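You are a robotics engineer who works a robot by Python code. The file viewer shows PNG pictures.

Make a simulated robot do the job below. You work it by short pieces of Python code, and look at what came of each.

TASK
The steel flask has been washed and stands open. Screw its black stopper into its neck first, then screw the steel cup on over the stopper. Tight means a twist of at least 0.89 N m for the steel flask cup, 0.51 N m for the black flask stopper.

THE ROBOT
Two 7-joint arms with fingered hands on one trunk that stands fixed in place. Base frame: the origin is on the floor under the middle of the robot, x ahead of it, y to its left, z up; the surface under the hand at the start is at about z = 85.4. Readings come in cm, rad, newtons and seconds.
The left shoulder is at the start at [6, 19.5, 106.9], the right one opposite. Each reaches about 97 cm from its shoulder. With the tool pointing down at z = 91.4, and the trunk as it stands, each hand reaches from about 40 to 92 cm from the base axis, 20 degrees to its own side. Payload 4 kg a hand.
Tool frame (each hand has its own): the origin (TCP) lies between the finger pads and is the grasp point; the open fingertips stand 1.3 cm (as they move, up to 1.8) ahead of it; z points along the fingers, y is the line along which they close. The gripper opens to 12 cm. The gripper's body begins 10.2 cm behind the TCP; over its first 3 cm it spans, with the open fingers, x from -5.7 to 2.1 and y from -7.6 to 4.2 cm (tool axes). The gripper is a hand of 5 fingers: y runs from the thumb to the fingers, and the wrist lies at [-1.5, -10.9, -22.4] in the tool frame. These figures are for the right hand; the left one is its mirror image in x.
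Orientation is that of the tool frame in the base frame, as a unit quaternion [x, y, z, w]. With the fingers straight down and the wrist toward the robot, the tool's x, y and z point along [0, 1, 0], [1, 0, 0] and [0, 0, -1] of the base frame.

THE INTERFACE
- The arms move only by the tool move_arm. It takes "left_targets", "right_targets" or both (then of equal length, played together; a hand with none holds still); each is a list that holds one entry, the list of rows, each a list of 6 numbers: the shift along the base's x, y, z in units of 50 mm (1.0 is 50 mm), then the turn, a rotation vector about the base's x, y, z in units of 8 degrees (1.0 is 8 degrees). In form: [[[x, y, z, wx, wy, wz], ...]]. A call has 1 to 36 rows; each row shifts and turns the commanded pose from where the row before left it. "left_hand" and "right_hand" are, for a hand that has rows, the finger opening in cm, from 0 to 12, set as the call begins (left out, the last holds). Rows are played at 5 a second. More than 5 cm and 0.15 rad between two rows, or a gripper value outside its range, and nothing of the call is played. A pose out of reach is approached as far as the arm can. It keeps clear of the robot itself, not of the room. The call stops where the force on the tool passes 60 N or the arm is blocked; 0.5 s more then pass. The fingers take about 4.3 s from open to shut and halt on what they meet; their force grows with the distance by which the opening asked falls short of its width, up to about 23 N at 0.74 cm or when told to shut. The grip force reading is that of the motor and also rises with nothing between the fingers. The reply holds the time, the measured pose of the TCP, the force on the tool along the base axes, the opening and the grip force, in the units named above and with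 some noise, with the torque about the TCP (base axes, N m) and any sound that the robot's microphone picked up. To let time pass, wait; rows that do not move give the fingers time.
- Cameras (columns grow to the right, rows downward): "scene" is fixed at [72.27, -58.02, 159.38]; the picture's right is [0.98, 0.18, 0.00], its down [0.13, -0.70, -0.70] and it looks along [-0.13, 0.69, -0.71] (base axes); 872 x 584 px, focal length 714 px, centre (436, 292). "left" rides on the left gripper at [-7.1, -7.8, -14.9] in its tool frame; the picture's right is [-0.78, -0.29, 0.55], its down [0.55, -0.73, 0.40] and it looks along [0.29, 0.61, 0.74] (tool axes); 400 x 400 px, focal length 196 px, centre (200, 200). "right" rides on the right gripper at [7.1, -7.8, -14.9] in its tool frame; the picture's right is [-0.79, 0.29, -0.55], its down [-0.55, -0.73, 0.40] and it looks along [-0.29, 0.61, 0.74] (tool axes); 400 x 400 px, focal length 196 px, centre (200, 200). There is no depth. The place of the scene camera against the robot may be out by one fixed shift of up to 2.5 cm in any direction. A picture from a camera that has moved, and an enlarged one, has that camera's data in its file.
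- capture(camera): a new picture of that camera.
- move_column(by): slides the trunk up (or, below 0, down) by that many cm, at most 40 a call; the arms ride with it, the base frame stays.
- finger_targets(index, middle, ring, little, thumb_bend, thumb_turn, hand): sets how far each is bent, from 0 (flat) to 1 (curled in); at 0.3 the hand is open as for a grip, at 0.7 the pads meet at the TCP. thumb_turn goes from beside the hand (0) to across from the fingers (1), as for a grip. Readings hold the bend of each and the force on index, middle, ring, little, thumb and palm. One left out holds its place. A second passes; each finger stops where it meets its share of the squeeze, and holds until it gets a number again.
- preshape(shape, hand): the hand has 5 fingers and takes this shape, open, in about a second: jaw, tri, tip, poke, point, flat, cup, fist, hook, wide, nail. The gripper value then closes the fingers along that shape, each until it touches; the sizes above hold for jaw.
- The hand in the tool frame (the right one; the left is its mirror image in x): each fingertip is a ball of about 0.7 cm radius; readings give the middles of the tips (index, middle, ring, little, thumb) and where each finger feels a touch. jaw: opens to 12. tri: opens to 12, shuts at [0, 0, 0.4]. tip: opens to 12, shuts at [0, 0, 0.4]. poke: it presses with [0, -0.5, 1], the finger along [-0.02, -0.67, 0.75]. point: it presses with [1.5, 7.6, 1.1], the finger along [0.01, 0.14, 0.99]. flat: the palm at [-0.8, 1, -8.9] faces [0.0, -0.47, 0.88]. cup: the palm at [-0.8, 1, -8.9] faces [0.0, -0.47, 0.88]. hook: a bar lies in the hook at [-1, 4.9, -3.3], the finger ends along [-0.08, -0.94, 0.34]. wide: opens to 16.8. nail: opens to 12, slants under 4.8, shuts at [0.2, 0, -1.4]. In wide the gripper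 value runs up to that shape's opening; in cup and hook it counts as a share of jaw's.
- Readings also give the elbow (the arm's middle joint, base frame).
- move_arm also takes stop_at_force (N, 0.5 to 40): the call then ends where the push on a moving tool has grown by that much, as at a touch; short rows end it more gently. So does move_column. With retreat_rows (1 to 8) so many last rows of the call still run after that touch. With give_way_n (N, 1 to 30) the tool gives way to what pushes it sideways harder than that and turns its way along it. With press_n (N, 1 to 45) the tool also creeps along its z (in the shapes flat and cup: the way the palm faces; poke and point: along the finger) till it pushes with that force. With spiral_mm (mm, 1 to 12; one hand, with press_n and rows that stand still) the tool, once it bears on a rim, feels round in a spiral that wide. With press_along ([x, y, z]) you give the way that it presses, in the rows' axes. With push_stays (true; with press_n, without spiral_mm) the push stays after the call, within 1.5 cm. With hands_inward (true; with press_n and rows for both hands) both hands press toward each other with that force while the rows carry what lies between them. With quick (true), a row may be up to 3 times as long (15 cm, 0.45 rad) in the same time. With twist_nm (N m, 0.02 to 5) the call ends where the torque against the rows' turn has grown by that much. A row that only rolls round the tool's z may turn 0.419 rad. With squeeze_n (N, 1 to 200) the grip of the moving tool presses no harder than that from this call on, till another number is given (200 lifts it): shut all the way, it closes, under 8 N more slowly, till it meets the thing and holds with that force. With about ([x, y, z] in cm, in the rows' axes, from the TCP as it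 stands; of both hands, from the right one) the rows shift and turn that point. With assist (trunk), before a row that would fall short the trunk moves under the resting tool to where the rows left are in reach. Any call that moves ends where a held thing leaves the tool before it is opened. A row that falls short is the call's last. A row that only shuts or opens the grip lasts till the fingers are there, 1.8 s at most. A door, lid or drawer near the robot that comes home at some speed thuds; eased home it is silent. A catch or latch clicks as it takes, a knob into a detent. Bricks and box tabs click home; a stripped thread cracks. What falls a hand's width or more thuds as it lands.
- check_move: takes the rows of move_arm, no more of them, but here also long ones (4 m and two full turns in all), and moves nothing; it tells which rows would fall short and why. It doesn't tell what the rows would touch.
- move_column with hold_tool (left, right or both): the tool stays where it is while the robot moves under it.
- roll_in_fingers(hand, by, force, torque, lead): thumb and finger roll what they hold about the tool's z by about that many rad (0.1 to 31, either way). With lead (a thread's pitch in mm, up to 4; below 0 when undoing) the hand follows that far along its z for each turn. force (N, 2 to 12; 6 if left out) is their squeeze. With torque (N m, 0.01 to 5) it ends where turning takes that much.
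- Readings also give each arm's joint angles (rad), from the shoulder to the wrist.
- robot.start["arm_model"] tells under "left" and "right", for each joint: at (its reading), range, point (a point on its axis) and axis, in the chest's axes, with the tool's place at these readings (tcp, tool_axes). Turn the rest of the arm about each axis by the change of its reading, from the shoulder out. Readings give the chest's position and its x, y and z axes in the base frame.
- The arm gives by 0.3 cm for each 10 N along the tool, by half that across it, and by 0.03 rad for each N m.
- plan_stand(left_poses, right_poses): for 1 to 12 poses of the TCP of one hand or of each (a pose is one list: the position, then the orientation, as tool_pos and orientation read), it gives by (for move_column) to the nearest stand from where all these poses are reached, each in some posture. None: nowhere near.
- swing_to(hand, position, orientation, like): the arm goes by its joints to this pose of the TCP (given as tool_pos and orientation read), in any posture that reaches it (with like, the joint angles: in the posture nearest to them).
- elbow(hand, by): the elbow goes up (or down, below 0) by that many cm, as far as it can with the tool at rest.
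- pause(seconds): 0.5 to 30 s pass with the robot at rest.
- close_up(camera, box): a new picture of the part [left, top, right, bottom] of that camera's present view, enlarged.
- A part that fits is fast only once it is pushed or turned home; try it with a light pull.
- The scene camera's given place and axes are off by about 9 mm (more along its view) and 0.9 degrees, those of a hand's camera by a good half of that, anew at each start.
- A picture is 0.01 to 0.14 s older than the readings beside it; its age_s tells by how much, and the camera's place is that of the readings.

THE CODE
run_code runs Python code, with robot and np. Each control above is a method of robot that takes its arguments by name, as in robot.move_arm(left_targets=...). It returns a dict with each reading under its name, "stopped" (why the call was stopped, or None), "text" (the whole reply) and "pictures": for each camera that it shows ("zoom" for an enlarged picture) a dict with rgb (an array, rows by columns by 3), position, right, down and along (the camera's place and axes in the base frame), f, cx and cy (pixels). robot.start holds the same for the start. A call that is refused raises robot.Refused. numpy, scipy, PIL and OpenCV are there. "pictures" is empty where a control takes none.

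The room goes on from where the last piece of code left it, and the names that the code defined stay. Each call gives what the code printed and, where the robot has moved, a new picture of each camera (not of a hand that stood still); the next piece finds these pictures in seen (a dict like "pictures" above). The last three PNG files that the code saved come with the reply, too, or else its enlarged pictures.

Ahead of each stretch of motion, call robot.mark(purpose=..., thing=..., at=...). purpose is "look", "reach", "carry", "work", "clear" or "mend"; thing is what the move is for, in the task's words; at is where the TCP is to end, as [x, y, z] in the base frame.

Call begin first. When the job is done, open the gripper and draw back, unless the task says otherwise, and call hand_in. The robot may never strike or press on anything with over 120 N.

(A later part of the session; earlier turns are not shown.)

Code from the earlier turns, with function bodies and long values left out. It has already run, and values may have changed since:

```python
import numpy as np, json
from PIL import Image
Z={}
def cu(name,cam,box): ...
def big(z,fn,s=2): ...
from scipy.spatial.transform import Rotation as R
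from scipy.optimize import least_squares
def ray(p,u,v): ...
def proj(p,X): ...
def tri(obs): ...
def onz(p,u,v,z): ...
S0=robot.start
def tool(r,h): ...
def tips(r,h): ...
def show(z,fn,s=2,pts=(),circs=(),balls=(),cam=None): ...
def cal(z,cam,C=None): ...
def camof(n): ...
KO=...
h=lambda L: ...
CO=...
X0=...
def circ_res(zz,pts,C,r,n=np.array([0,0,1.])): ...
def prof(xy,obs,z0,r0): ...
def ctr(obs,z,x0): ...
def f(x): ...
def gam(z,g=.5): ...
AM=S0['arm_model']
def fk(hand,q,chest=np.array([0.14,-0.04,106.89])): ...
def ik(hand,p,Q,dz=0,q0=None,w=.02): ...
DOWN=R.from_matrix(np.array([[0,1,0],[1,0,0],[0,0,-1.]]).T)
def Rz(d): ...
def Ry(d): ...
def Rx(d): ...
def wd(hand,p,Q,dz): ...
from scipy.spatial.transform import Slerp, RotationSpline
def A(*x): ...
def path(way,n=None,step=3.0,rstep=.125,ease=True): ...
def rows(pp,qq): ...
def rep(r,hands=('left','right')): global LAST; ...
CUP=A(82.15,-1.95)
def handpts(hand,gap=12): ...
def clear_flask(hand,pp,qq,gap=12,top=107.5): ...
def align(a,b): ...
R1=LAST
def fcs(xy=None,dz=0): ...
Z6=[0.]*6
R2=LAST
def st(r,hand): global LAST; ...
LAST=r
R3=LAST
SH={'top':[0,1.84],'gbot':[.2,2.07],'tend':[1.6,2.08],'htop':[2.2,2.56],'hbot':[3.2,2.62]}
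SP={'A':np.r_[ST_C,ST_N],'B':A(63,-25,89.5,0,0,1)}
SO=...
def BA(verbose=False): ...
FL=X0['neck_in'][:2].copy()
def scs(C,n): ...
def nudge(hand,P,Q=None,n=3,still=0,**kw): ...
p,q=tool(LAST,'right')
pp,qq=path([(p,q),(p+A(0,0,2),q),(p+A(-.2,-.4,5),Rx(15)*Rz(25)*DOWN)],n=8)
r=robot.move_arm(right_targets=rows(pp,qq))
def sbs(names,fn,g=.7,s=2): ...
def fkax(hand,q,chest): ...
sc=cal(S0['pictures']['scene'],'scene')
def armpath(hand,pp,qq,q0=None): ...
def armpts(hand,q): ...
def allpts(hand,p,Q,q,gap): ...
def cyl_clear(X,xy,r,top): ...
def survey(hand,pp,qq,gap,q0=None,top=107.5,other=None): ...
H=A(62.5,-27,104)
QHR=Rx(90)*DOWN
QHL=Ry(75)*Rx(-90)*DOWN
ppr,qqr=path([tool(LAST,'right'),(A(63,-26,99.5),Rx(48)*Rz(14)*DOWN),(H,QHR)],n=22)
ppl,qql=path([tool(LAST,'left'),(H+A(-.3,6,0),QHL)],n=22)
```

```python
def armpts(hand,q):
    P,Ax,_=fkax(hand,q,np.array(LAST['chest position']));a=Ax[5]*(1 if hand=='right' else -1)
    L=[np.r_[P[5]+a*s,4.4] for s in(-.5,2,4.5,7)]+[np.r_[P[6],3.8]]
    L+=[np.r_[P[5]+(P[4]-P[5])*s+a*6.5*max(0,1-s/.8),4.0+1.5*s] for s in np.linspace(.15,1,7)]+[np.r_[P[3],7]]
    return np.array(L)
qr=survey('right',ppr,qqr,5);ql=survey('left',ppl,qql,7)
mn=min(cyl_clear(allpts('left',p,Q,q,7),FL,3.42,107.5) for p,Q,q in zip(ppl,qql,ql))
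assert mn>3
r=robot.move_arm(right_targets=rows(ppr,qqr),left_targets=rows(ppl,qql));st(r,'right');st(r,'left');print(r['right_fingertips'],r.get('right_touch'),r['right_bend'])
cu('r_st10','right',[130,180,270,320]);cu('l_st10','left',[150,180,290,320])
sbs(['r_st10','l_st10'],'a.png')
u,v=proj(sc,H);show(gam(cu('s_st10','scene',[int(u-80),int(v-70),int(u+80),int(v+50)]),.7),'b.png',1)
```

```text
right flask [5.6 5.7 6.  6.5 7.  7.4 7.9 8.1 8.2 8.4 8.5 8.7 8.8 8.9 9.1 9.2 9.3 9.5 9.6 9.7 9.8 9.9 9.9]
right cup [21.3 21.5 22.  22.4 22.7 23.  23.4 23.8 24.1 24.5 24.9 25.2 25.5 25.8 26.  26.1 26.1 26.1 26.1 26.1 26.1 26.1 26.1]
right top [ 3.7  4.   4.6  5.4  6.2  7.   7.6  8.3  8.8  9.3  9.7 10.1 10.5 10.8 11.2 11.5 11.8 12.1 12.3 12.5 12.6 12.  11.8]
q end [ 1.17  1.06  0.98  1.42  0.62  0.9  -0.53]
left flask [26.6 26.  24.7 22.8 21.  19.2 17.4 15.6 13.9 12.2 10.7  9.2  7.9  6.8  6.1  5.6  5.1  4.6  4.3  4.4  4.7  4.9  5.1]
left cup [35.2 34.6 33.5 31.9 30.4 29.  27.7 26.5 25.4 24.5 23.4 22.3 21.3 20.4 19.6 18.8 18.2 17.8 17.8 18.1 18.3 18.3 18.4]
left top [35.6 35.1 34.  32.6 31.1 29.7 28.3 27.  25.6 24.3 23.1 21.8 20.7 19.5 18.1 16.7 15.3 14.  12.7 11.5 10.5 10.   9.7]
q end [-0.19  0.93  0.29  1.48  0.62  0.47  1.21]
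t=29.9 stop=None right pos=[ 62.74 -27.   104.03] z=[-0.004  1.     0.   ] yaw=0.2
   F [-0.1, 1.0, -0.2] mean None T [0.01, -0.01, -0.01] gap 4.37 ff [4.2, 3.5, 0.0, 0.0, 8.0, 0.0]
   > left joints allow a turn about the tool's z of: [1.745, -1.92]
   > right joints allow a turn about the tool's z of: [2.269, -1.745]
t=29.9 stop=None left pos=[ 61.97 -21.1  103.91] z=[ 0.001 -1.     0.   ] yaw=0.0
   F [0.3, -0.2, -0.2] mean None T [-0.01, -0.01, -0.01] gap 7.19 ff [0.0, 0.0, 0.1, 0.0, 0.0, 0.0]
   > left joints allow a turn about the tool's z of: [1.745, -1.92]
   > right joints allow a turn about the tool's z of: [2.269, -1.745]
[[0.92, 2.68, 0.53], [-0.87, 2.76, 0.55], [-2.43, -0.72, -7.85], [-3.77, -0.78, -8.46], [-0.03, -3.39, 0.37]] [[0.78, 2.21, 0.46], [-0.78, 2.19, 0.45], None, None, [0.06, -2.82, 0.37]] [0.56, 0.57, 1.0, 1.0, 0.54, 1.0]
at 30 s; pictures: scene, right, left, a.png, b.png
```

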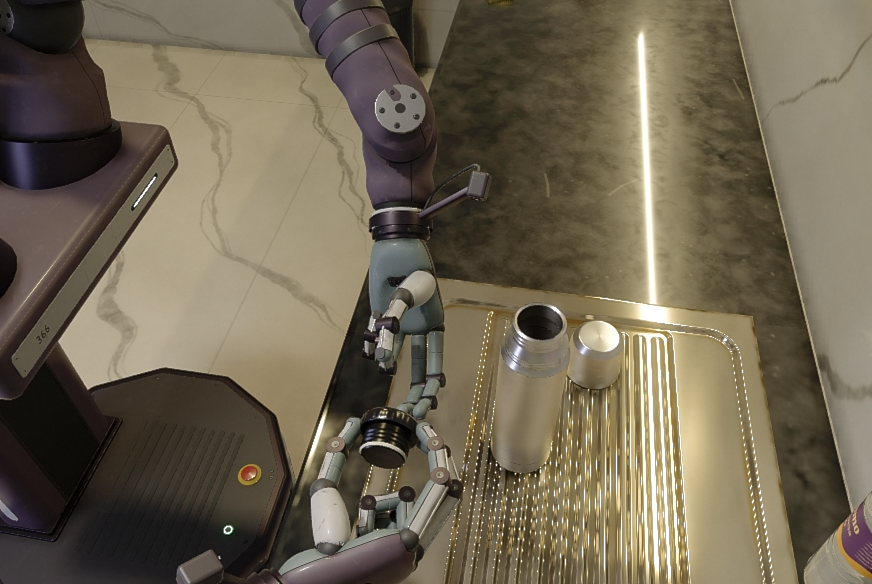

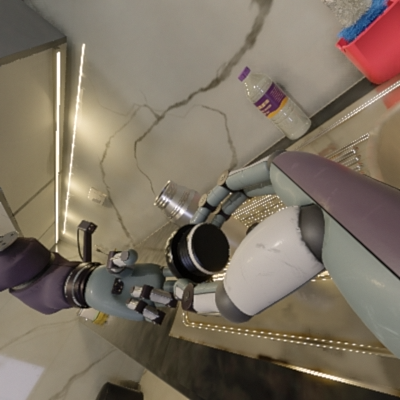

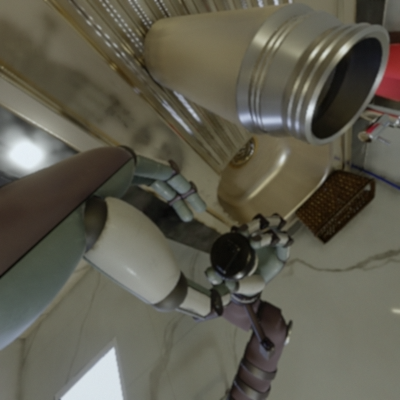

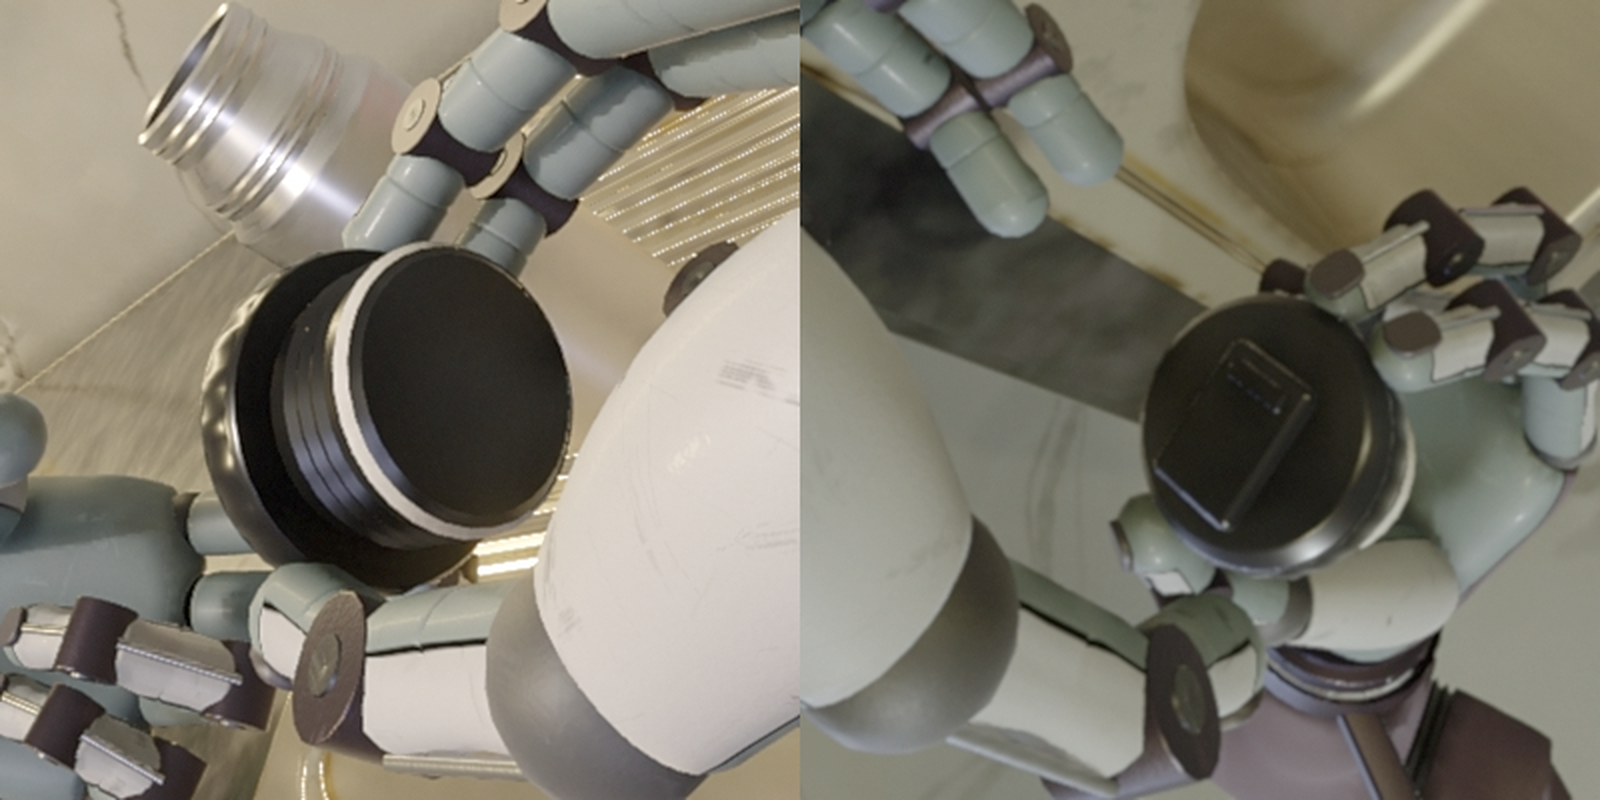

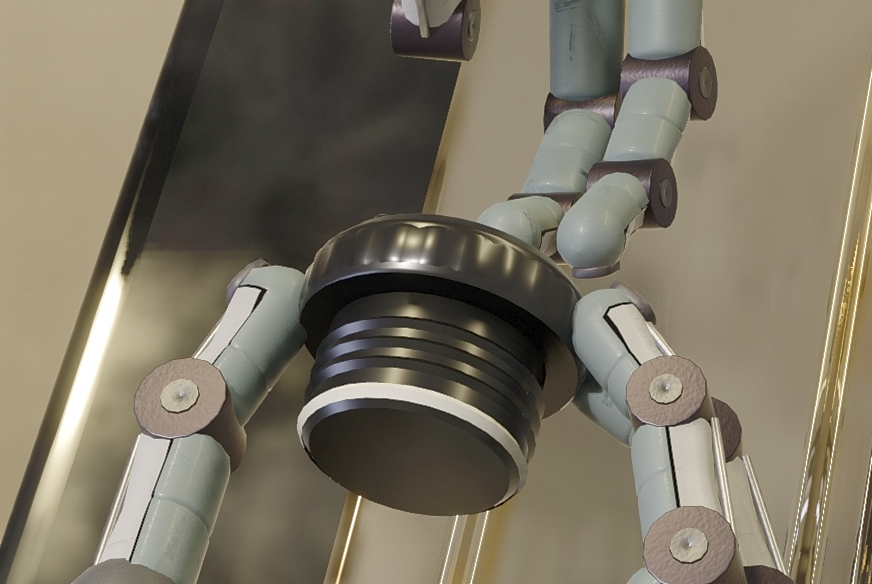

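```python
R4=LAST
def fitst(D,x0):
    def f(x):
        n=x[3:]/np.linalg.norm(x[3:]);r=[[np.linalg.norm(x[3:])-1]]
        for k,L in D.items():
            for nm,pts in L:r.append(circ_res(cal(Z[nm],camof(nm)),pts,x[:3]-n*SH[k][0],SH[k][1],n))
        return np.concatenate(r)
    s=least_squares(f,x0);print('fit',s.x,'maxres',np.abs(s.fun).max().round(2));return s.x
DC={'top':[('s_st10',[(309,440),(380,408),(470,435),(511,485),(440,515),(345,488)])],
    'gbot':[('s_st10',[(297,430),(325,393),(385,381),(470,407),(520,455)]),('r_st10',h([(331,370),(375,490),(355,280),(470,542)]))],
    'htop':[('s_st10',[(305,300),(340,277),(400,269),(480,289),(550,330),(580,370),(560,408)]),('r_st10',h([(235,400),(270,510),(270,300),(350,580),(440,580)]))],
    'hbot':[('s_st10',[(345,232),(420,214),(490,230),(550,262)]),('r_st10',h([(201,420),(235,530)]))]}
PC=fitst(DC,[62.5,-29,104,0,-1,0])
p,q=tool(LAST,'right');print('in right tool',q.inv().apply(PC[:3]-p),q.inv().apply(PC[3:]))
show(gam(Z['s_st10'],.6),'a.png',1,circs=scs(PC[:3],PC[3:]),cam='scene',balls=[(t,.6) for t in np.r_[tips(LAST,'left')[[0,1]],tips(LAST,'right')[[0,4]]]])
show(gam(Z['l_st10'],.6),'b.png',2,circs=scs(PC[:3],PC[3:])[3:],cam='left',balls=[(t,.6) for t in np.r_[tips(LAST,'left')[[0,1,4]],tips(LAST,'right')[[0,1,4]]]])
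show(cu('l_neck4','left',[270,15,400,145]),'c.png',2,circs=fcs()[:2],cam='left')
```

```text
fit [ 62.496 -29.432 104.105  -0.02   -1.     -0.01 ] maxres 0.09
in right tool [ 0.074 -0.254 -2.431] [-0.01  -0.024 -1.   ]
at 30 s; pictures: a.png, b.png, c.png
```

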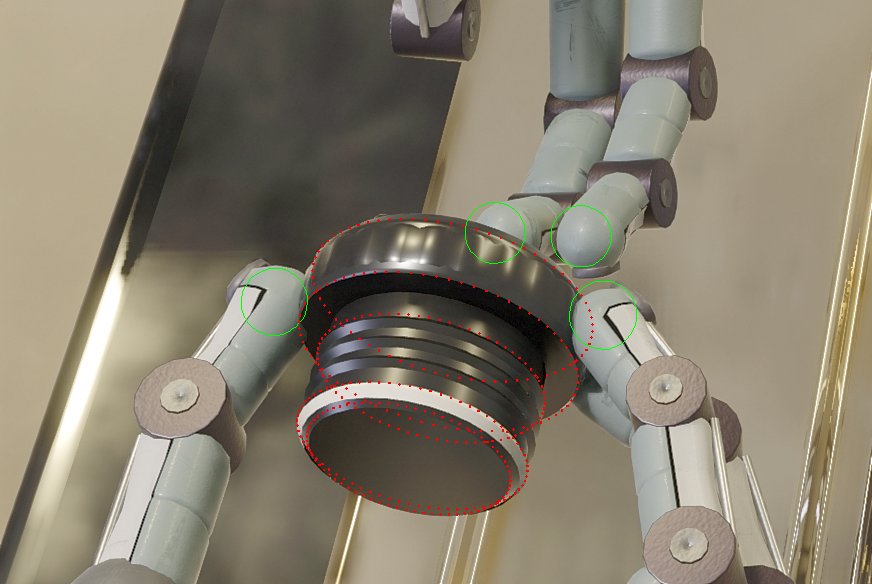

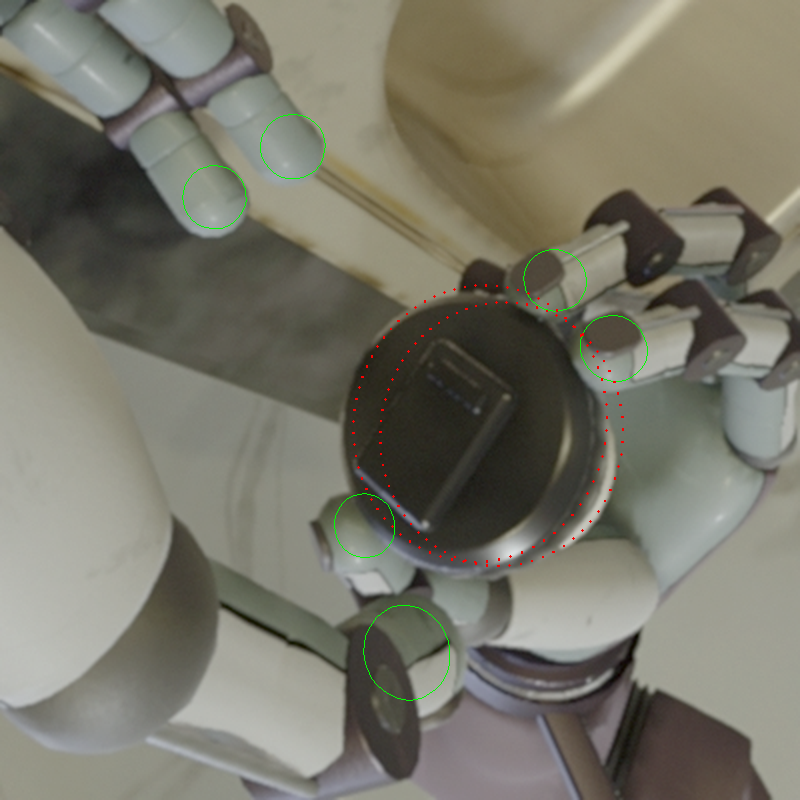

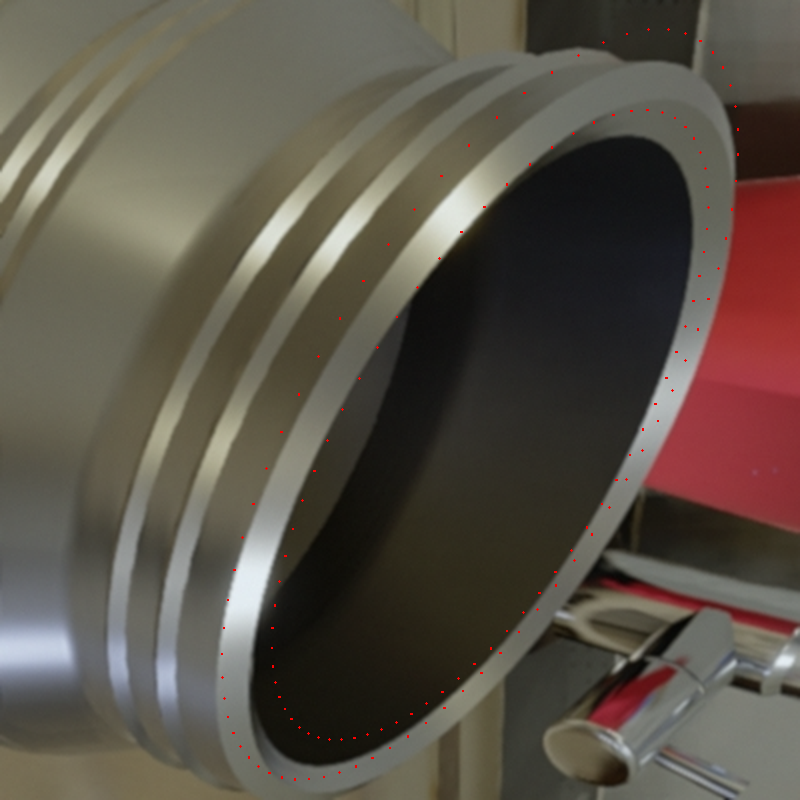

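```python
CO['neck_in'].append(('l_neck4',h([(252,690),(320,765),(420,718),(550,590),(650,405),(692,230),(680,165),(630,136),(540,165),(440,262),(340,408),(275,565)])))
DC['hbot'].append(('l_st10',h([(342,430),(385,325),(470,292),(480,577)])))
SO['C']=DC;SP['C']=PC.copy()
KO+= [('l_st10',213/2,201/2,tips(R4,'left')[0],.08),('l_st10',291/2,151/2,tips(R4,'left')[1],.08),('s_st10',586,237,tips(R4,'left')[0],.08),('s_st10',603,316,tips(R4,'right')[0],.08),('s_st10',272,298,tips(R4,'right')[4],.1)]
BA();FL=X0['neck_in'][:2].copy();sc=cal(S0['pictures']['scene'],'scene')
PC=SP['C'];n=PC[3:]/np.linalg.norm(PC[3:])
QL=align(QHL.apply([0,0,1]),n)*QHL
PL=PC[:3]-n*2.75-QL.apply([0,-.25,.48]);print(PL)
robot.mark(purpose="reach",thing="black flask stopper",at=list(map(float,PL)))
p,q=tool(LAST,'left');pp,qq=path([(p,q),(PL-n*2.2,QL),(PL,QL)],n=8)
r=robot.move_arm(left_targets=rows(pp,qq),stop_at_force=3.5);st(r,'left')
p,q=tool(LAST,'left');print('grip point in left tool',q.inv().apply(PC[:3]-n*2.75-p))
u,v=proj(sc,H);show(gam(cu('s_st11','scene',[int(u-80),int(v-70),int(u+80),int(v+50)]),.7),'b.png',1)
show(gam(cu('l_st11','left',[130,180,270,320]),.6),'a.png',2,circs=scs(PC[:3],PC[3:])[3:],cam='left')
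```

```text
C scene [-0.017  1.932 -0.14  -0.026  0.003  0.007] [0.14 0.16 0.13 0.   0.   0.  ]
C right [-0.137 -0.361  0.431  0.002  0.    -0.002] [0.04 0.05 0.05 0.   0.   0.  ]
C left [ 0.1   -0.197  0.071 -0.009 -0.007 -0.013] [0.05 0.06 0.06 0.   0.   0.  ]
V cuptop [82.134 -1.972 91.67 ] [0.08 0.07 0.12]
V cfar [103.266  10.159  85.898] [0.14 0.11 0.15]
V cnear [57.846  9.993 85.834] [0.07 0.09 0.16]
V neck_in [ 74.37  -14.86  107.494   2.148] [0.04 0.04 0.04 0.01]
S top [-0.     1.827] [0.01 0.02]
S gbot [0.282 2.079] [0.05 0.02]
S tend [1.666 2.085] [0.11 0.04]
S htop [2.22  2.563] [0.05 0.02]
S hbot [3.314 2.614] [0.07 0.03]
P A [ 73.991 -26.339  89.344   0.242   0.008   0.97 ] [0.05 0.05 0.09 0.01 0.01 0.01]
P B [ 63.537 -24.894  89.327   0.006   0.014   1.   ] [0.05 0.05 0.1  0.01 0.02 0.01]
P C [ 62.425 -29.424 104.07   -0.013  -1.     -0.018] [0.05 0.06 0.05 0.02 0.01 0.02]
[ 62.533 -26.191 103.886]
t=32.7 stop=None left pos=[ 62.55 -26.07 103.96] z=[-0.02 -1.   -0.02] yaw=3.1
   F [0.1, 0.2, -0.5] mean None T [0.0, 0.04, 0.01] gap 7.19 ff [0.0, 0.0, 0.0, 0.1, 0.0, 0.0]
   > left joints allow a turn about the tool's z of: [1.745, -1.396]
grip point in left tool [ 0.03  -0.184  0.603]
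at 33 s; pictures: scene, left, b.png, a.png
```

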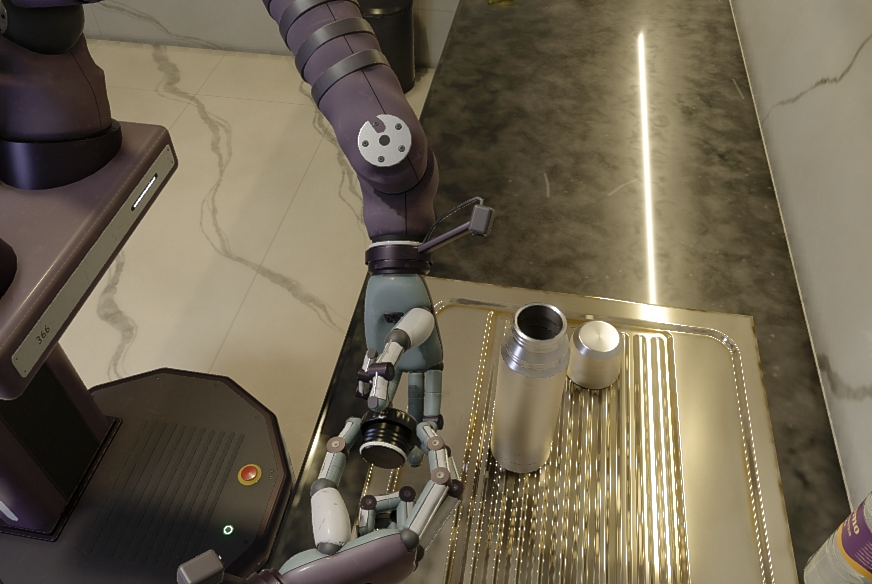

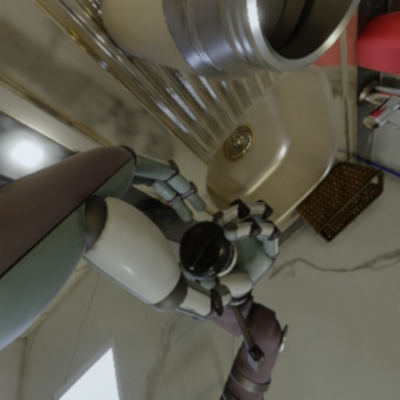

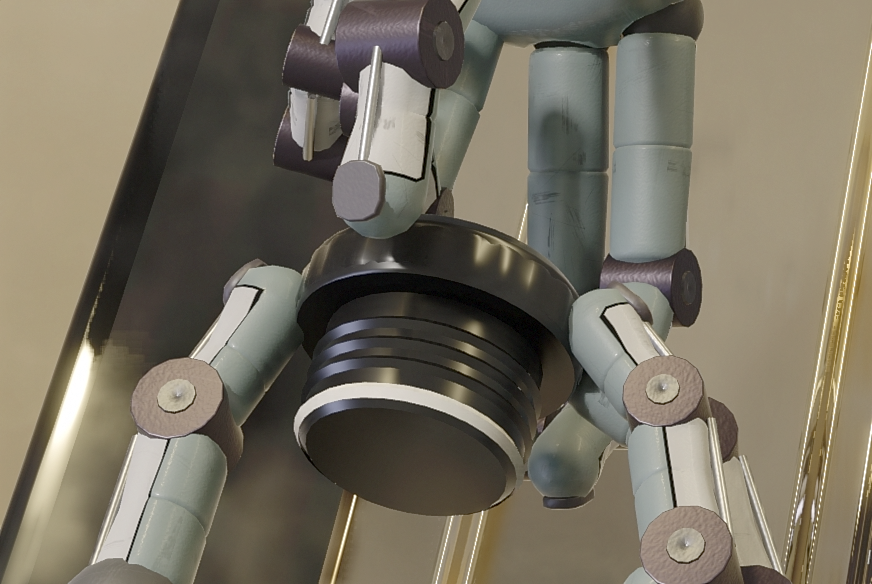

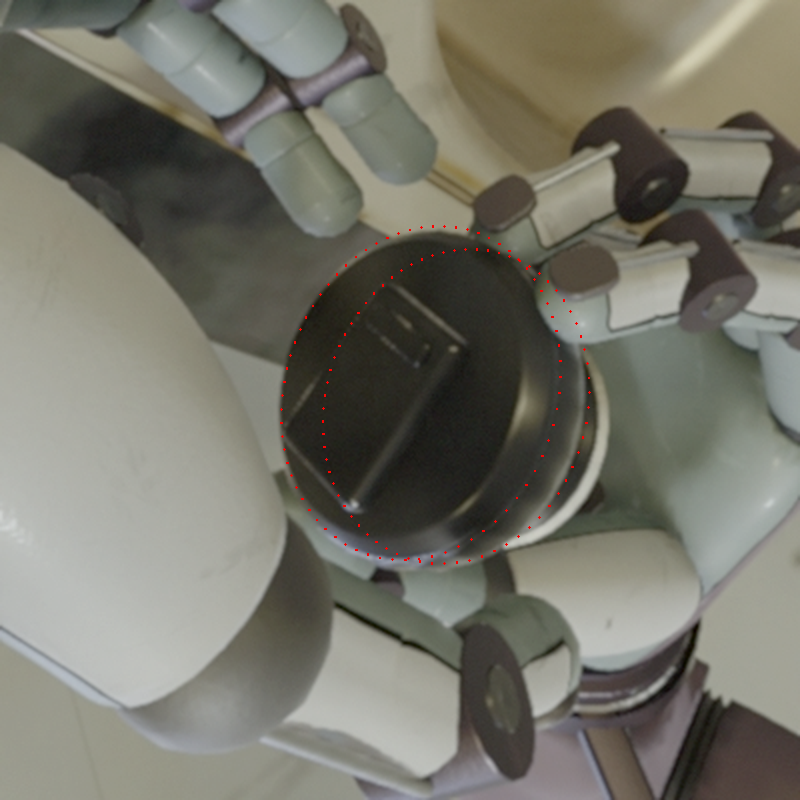

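```python
r=robot.move_arm(left_targets=[[[0,-.02,0,0,0,0]]+[Z6]*6],left_hand=0,squeeze_n=8);st(r,'left');st(r,'right');print(r['left_fingertips'],r.get('left_touch'),r.get('right_touch'))
p,q=tool(LAST,'left');print('grip point in left tool',q.inv().apply(PC[:3]-n*2.75-p))
u,v=proj(sc,H);show(gam(cu('s_st12','scene',[int(u-80),int(v-70),int(u+80),int(v+50)]),.7),'b.png',1)
cu('r_st12','right',[130,180,270,320]);cu('l_st12','left',[130,180,270,320]);sbs(['r_st12','l_st12'],'a.png')
```

```text
t=34.8 stop=None left pos=[ 62.5  -26.14 104.04] z=[-0.02 -1.   -0.02] yaw=3.1
   F [-1.1, 0.5, 0.6] mean [-0.15, -0.06, -0.21] T [0.01, -0.01, -0.03] gap 4.51 ff [3.4, 4.6, 0.0, 0.0, 7.6, 0.1]
   > left joints allow a turn about the tool's z of: [1.745, -1.396]
t=34.8 stop=None right pos=[ 62.76 -26.99 104.03] z=[-0.004  1.     0.   ] yaw=0.2
   F [0.9, 0.2, 0.2] mean [-0.02, -0.27, -0.18] T [-0.01, 0.01, 0.01] gap 4.36 ff [4.5, 3.4, 0.0, 0.0, 7.8, 0.0]
   > left joints allow a turn about the tool's z of: [1.745, -1.396]
[[-0.9, 2.72, 0.39], [0.94, 2.9, 0.5], [2.4, -0.85, -7.3], [3.73, -0.97, -8.02], [0.02, -3.34, 0.47]] [[-0.77, 2.23, 0.43], [0.72, 2.38, 0.49], None, None, [0.05, -2.65, 0.34]] [[0.82, 2.19, 0.46], [-0.72, 2.21, 0.47], None, None, [0.0, -2.79, 0.41]]
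grip point in left tool [ 0.004 -0.093  0.533]
at 35 s; pictures: scene, left, b.png, a.png
```

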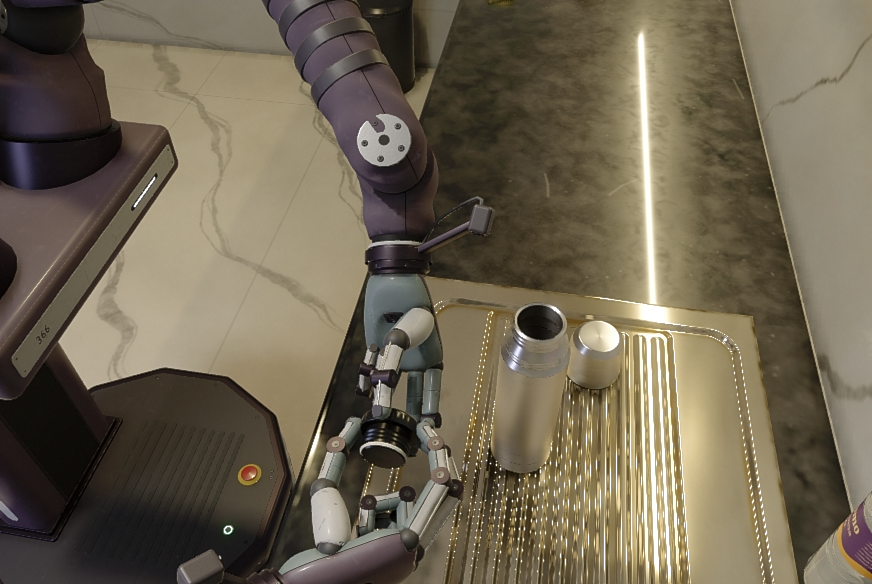

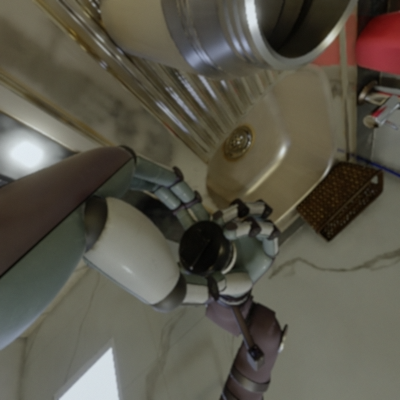

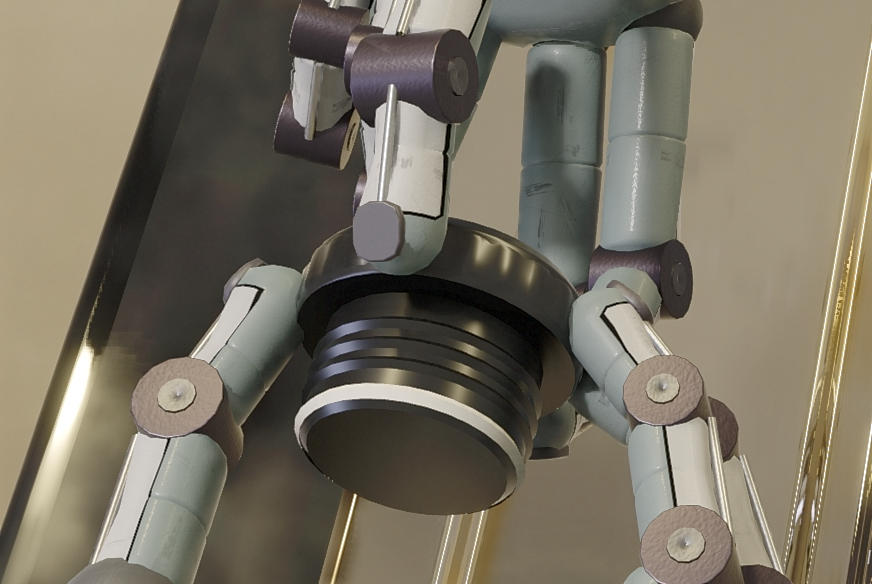

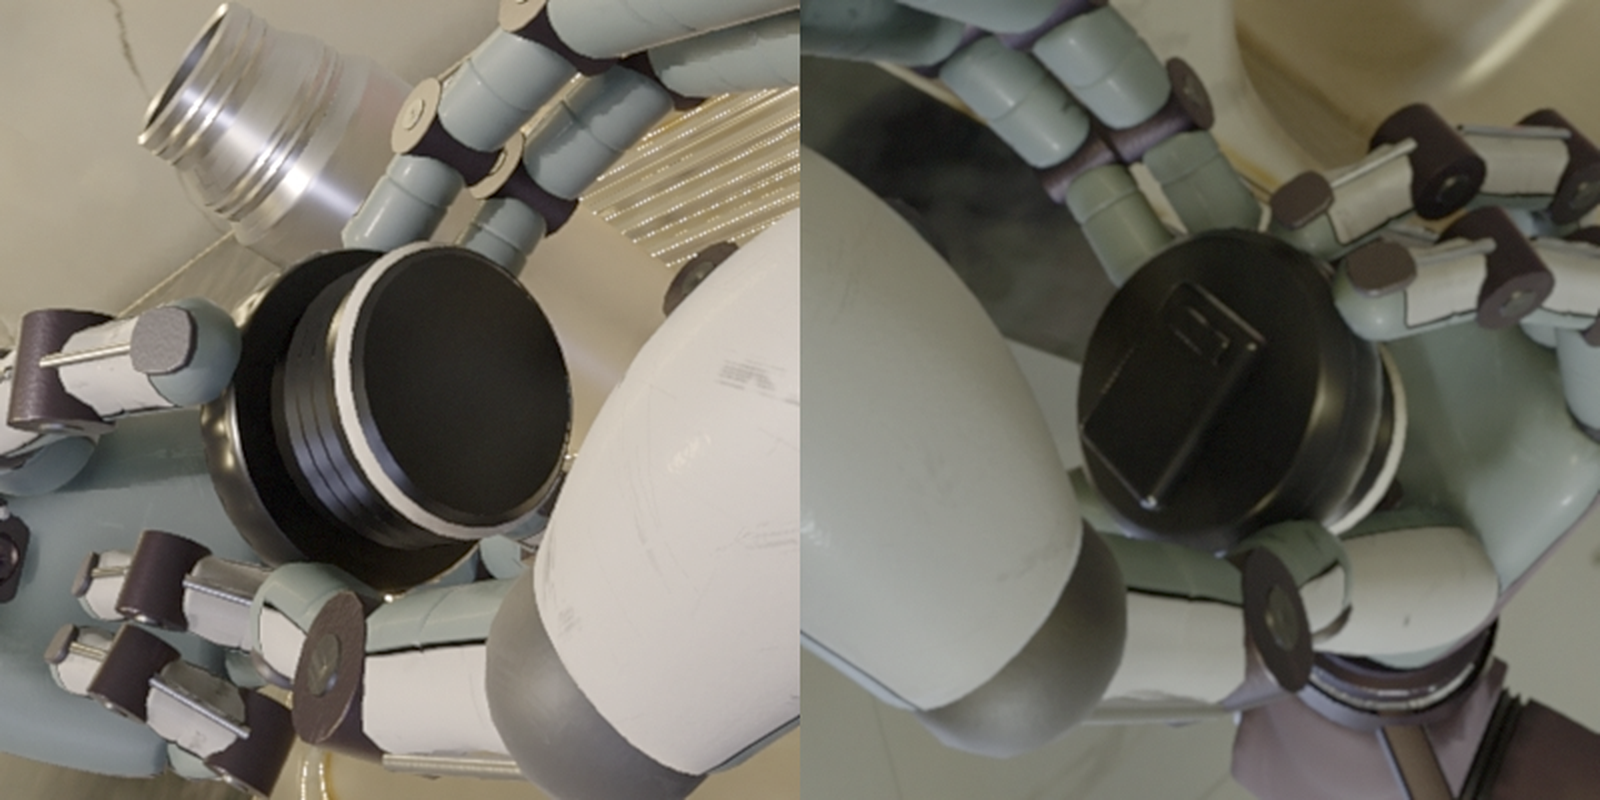

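```python
p,q=tool(LAST,'right')
robot.mark(purpose="clear",thing="black flask stopper",at=list(map(float,p+A(0,-6,0))))
pp,qq=path([(p,q),(p+A(0,-6,0),q)],n=6)
r=robot.move_arm(right_targets=[[Z6]*3+rows(pp,qq)[0]],right_hand=7.2);st(r,'right');st(r,'left');print(r['left_fingertips'],r.get('left_touch'))
R5=r
u,v=proj(sc,H);show(gam(cu('s_st13','scene',[int(u-80),int(v-70),int(u+80),int(v+50)]),.7),'b.png',1,circs=scs(PC[:3],PC[3:]),cam='scene')
cu('r_st13','right',[100,190,240,330]);cu('l_st13','left',[130,180,270,320]);sbs(['r_st13','l_st13'],'a.png')
for yaw in (15,5,-5):
    QN=Rz(yaw)*DOWN;p,q=tool(LAST,'left');sl=Slerp([0,1],R.concatenate([q,QN]))
    ppl,qql=path([(p,q),(A(65,-22.5,112),sl(.5)),(A(71.5,-16.5,113.6),sl(.92)),(A(FL[0],FL[1],112),QN)],n=24)
    print(yaw,robot.check_move(left_targets=rows(ppl,qql))['text'])
survey('left',ppl,qql,5);
print([round(cyl_clear(np.array([np.r_[p+q.apply([0,0,1.5]),2.9]]),FL,3,107.5),1) for p,q in zip(ppl,qql)])
```

```text
t=37.9 stop=None right pos=[ 62.53 -33.02 103.92] z=[-0.004  1.     0.   ] yaw=0.2
   F [-0.4, 0.0, -0.6] mean None T [0.0, 0.0, -0.01] gap 7.32 ff [0.0, 0.1, 0.0, 0.0, 0.1, 0.0]
   > right joints allow a turn about the tool's z of: [2.094, -1.396]
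t=37.9 stop=None left pos=[ 62.51 -26.14 104.04] z=[-0.019 -1.    -0.02 ] yaw=3.1
   F [0.4, 1.0, -0.5] mean None T [-0.01, 0.01, 0.02] gap 4.51 ff [3.5, 4.4, 0.0, 0.1, 7.4, 0.1]
   > right joints allow a turn about the tool's z of: [2.094, -1.396]
[[-0.9, 2.72, 0.39], [0.94, 2.9, 0.5], [2.38, -0.55, -7.83], [3.76, -0.6, -8.42], [0.02, -3.34, 0.47]] [[-0.68, 2.23, 0.42], [0.71, 2.24, 0.47], None, None, [0.06, -2.64, 0.35]]
15 every row is in reach
left fingertips at the last pose, as now bent (base frame): [[77.3, -15.1, 111.6], [76.9, -13.4, 111.5], [73.2, -12.8, 119.8], [72.8, -11.4, 120.4], [71.2, -15.8, 111.6]]
5 every row is in reach
left fingertips at the last pose, as now bent (base frame): [[77.2, -15.6, 111.5], [77.1, -13.8, 111.4], [73.6, -12.6, 119.7], [73.4, -11.2, 120.3], [71.2, -15.2, 111.6]]
-5 every row is in reach
left fingertips at the last pose, as now bent (base frame): [[77.1, -16.1, 111.6], [77.3, -14.3, 111.5], [74.1, -12.5, 119.7], [74.1, -11.1, 120.3], [71.2, -14.7, 111.6]]
left flask [4.6 5.2 4.7 4.1 3.4 2.8 2.7 3.  2.5 2.5 2.3 2.2 2.3 2.5 2.9 2.8 2.3 2.1 2.3 2.8 3.3 3.6 3.3 2.9 2.7]
left cup [20.8 20.9 21.1 21.5 22.  22.7 23.  22.9 22.7 22.6 22.5 22.5 22.6 22.7 22.9 23.2 23.2 22.7 22.3 22.  21.7 21.4 20.5 19.9 19.5]
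left top [10.3 10.7 11.6 12.8 14.  15.2 16.4 17.6 18.6 19.2 19.9 20.4 20.9 21.4 21.9 22.4 22.9 23.4 23.9 24.4 24.9 25.2 24.9 24.5 24.3]
q end [-0.74  1.09 -0.24  0.91 -0.51  0.82  0.75]
[np.float64(11.6), np.float64(11.5), np.float64(11.4), np.float64(11.2), np.float64(11.0), np.float64(10.7), np.float64(10.3), np.float64(9.9), np.float64(9.5), np.float64(9.1), np.float64(8.6), np.float64(8.1), np.float64(7.6), np.float64(7.0), np.float64(6.4), np.float64(5.7), np.float64(4.9), np.float64(4.1), np.float64(3.3), np.float64(2.6), np.float64(2.0), np.float64(1.7), np.float64(1.0), np.float64(0.4), np.float64(0.1)]
at 38 s; pictures: scene, right, b.png, a.png
```

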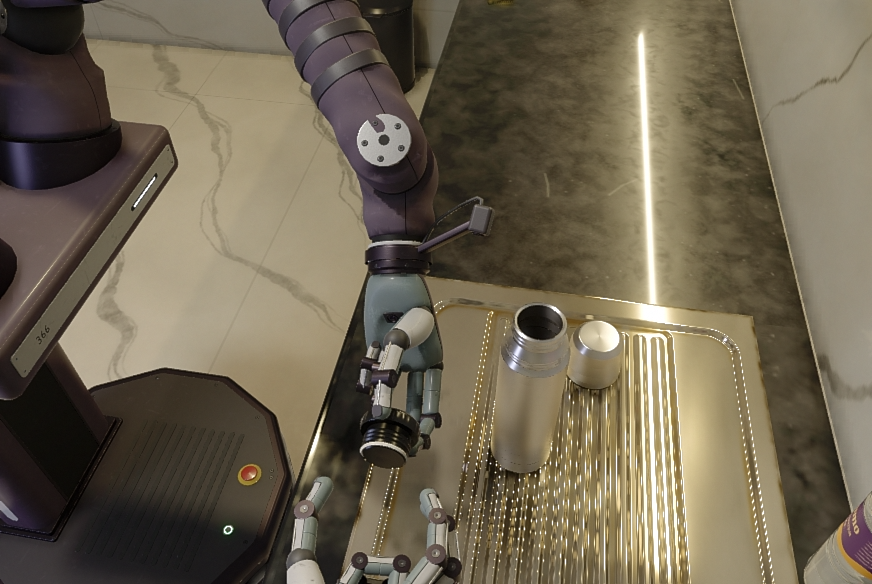

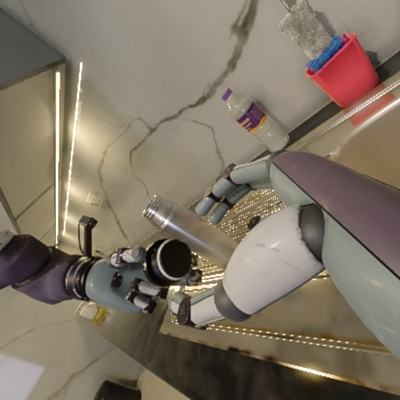

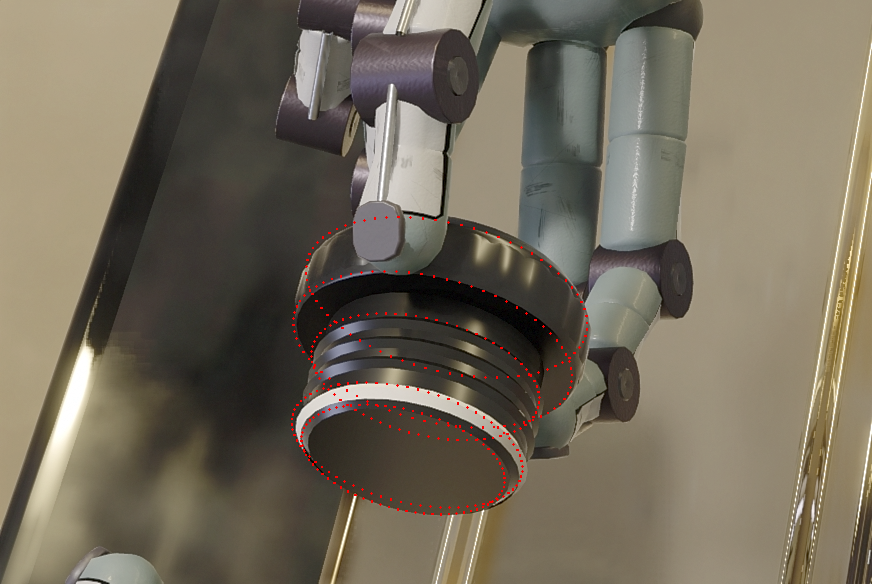

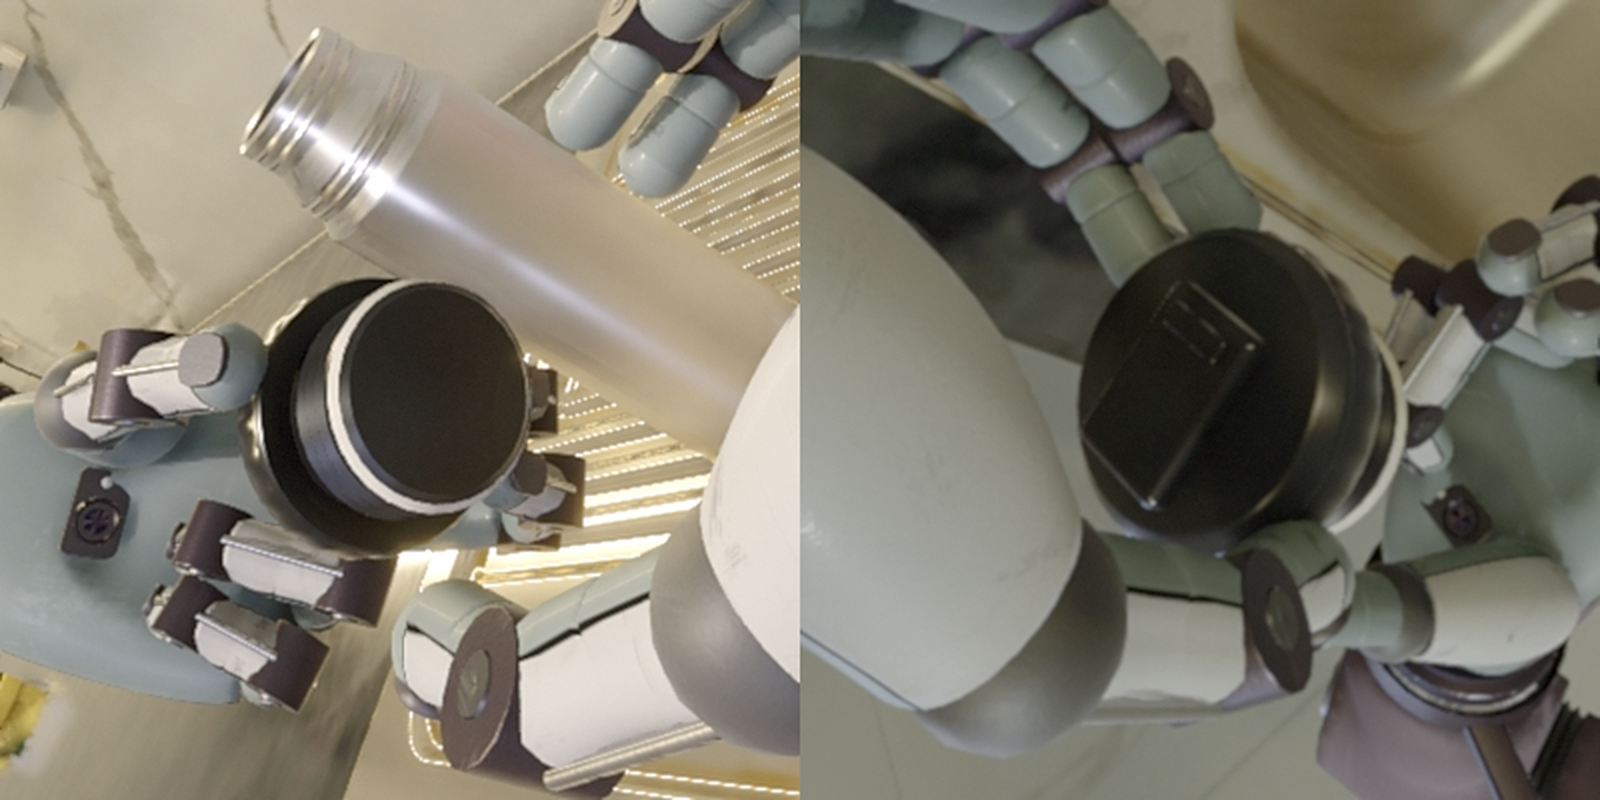

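```python
p,q=tool(LAST,'left');ST_T=q.inv().apply(PC[:3]-p);print(ST_T)
QN=Rz(10)*DOWN;sl=Slerp([0,1],R.concatenate([q,QN]))
PN=A(FL[0],FL[1],107.5+1.2)-QN.apply(ST_T)
ppl,qql=path([(p,q),(A(63.2,-24,112),sl(.42)),(A(70,-17.5,114.5),sl(.88)),(PN,QN)],n=26)
oth=allpts('right',*tool(LAST,'right'),LAST['right_joint angles'],7.3)
survey('left',ppl,qql,5,other=oth)
c=robot.check_move(left_targets=rows(ppl,qql))['text'];print(c);assert c.startswith('every')
robot.mark(purpose="carry",thing="black flask stopper",at=list(map(float,PN-A(0,0,2.8))))
r=robot.move_arm(left_targets=rows(ppl,qql));st(r,'left');print(PN,r.get('left_touch'))
def held(hand,T):
    p,q=tool(LAST,hand);return p+q.apply(T),q.apply([0,0,1])
def around(name,cam,X,rad):
    pic=robot.capture(camera=cam)['pictures'][cam];zz=cal(pic,cam);u,v=proj(zz,X);d=(np.array(X)-zz['position'])@zz['along'];w=rad*zz['f']/d
    Hh,W=pic['rgb'].shape[:2]
    return cu(name,cam,[int(max(0,u-w)),int(max(0,v-w)),int(min(W,u+w)),int(min(Hh,v+w))])
C,n=held('left',ST_T);print(C,FL)
for nm,cam,fn,s in(('s_in1','scene','a.png',1),('r_in1','right','b.png',2),('l_in1','left','c.png',2)):
    show(gam(around(nm,cam,A(FL[0],FL[1],109),5),.7),fn,s,circs=scs(C,n)+fcs()[:1],cam=cam)
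```

```text
[-0.002 -0.097  3.283]
left flask [4.6 5.2 4.9 4.5 4.  3.6 3.6 4.1 3.7 3.6 3.8 4.1 4.2 4.4 4.6 4.9 4.8 4.5 4.  3.7 3.7 4.  4.2 3.8 3.3 2.9 2.7]
left cup [20.8 20.9 21.2 21.8 22.5 23.2 23.7 24.1 24.3 24.4 24.4 24.5 24.5 24.6 24.7 24.7 24.9 25.  24.5 24.  23.6 23.1 22.7 21.6 20.5 19.8 19.5]
left top [10.3 10.8 11.6 12.9 14.2 15.4 16.7 17.9 19.  19.7 20.3 20.8 21.3 21.8 22.3 22.8 23.3 23.8 24.3 24.8 25.2 25.6 25.8 25.4 24.9 24.5 24.3]
left other [ 4.1  4.1  4.2  4.4  4.5  4.8  5.2  5.7  6.3  6.9  7.4  8.   8.5  9.2  9.8 10.6 11.4 12.2 13.1 13.7 14.2 14.7 15.3 15.7 16.1 16.5 16.7]
q end [-0.78  1.18 -0.32  0.79 -0.53  0.98  1.  ]
every row is in reach
left fingertips at the last pose, as now bent (base frame): [[77.4, -15.3, 111.6], [77.1, -13.5, 111.5], [73.5, -12.6, 119.8], [73.2, -11.3, 120.4], [71.3, -15.5, 111.6]]
t=43.7 stop=None left pos=[ 74.54 -14.91 111.94] z=[ 0.002 -0.004 -1.   ] yaw=10.1
   F [0.5, 0.3, -1.1] mean None T [0.0, -0.03, 0.02] gap 4.41 ff [3.4, 4.3, 0.0, 0.0, 7.4, 0.0]
   > left joints allow a turn about the tool's z of: [1.222, -0.175]
[ 74.465 -14.841 111.983] [[-0.68, 2.19, 0.56], [0.71, 2.47, 0.54], None, None, [0.03, -2.65, 0.45]]
[ 74.451 -14.942 108.657] [ 74.37 -14.86]
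at 44 s; pictures: scene, left, a.png, b.png, c.png
```

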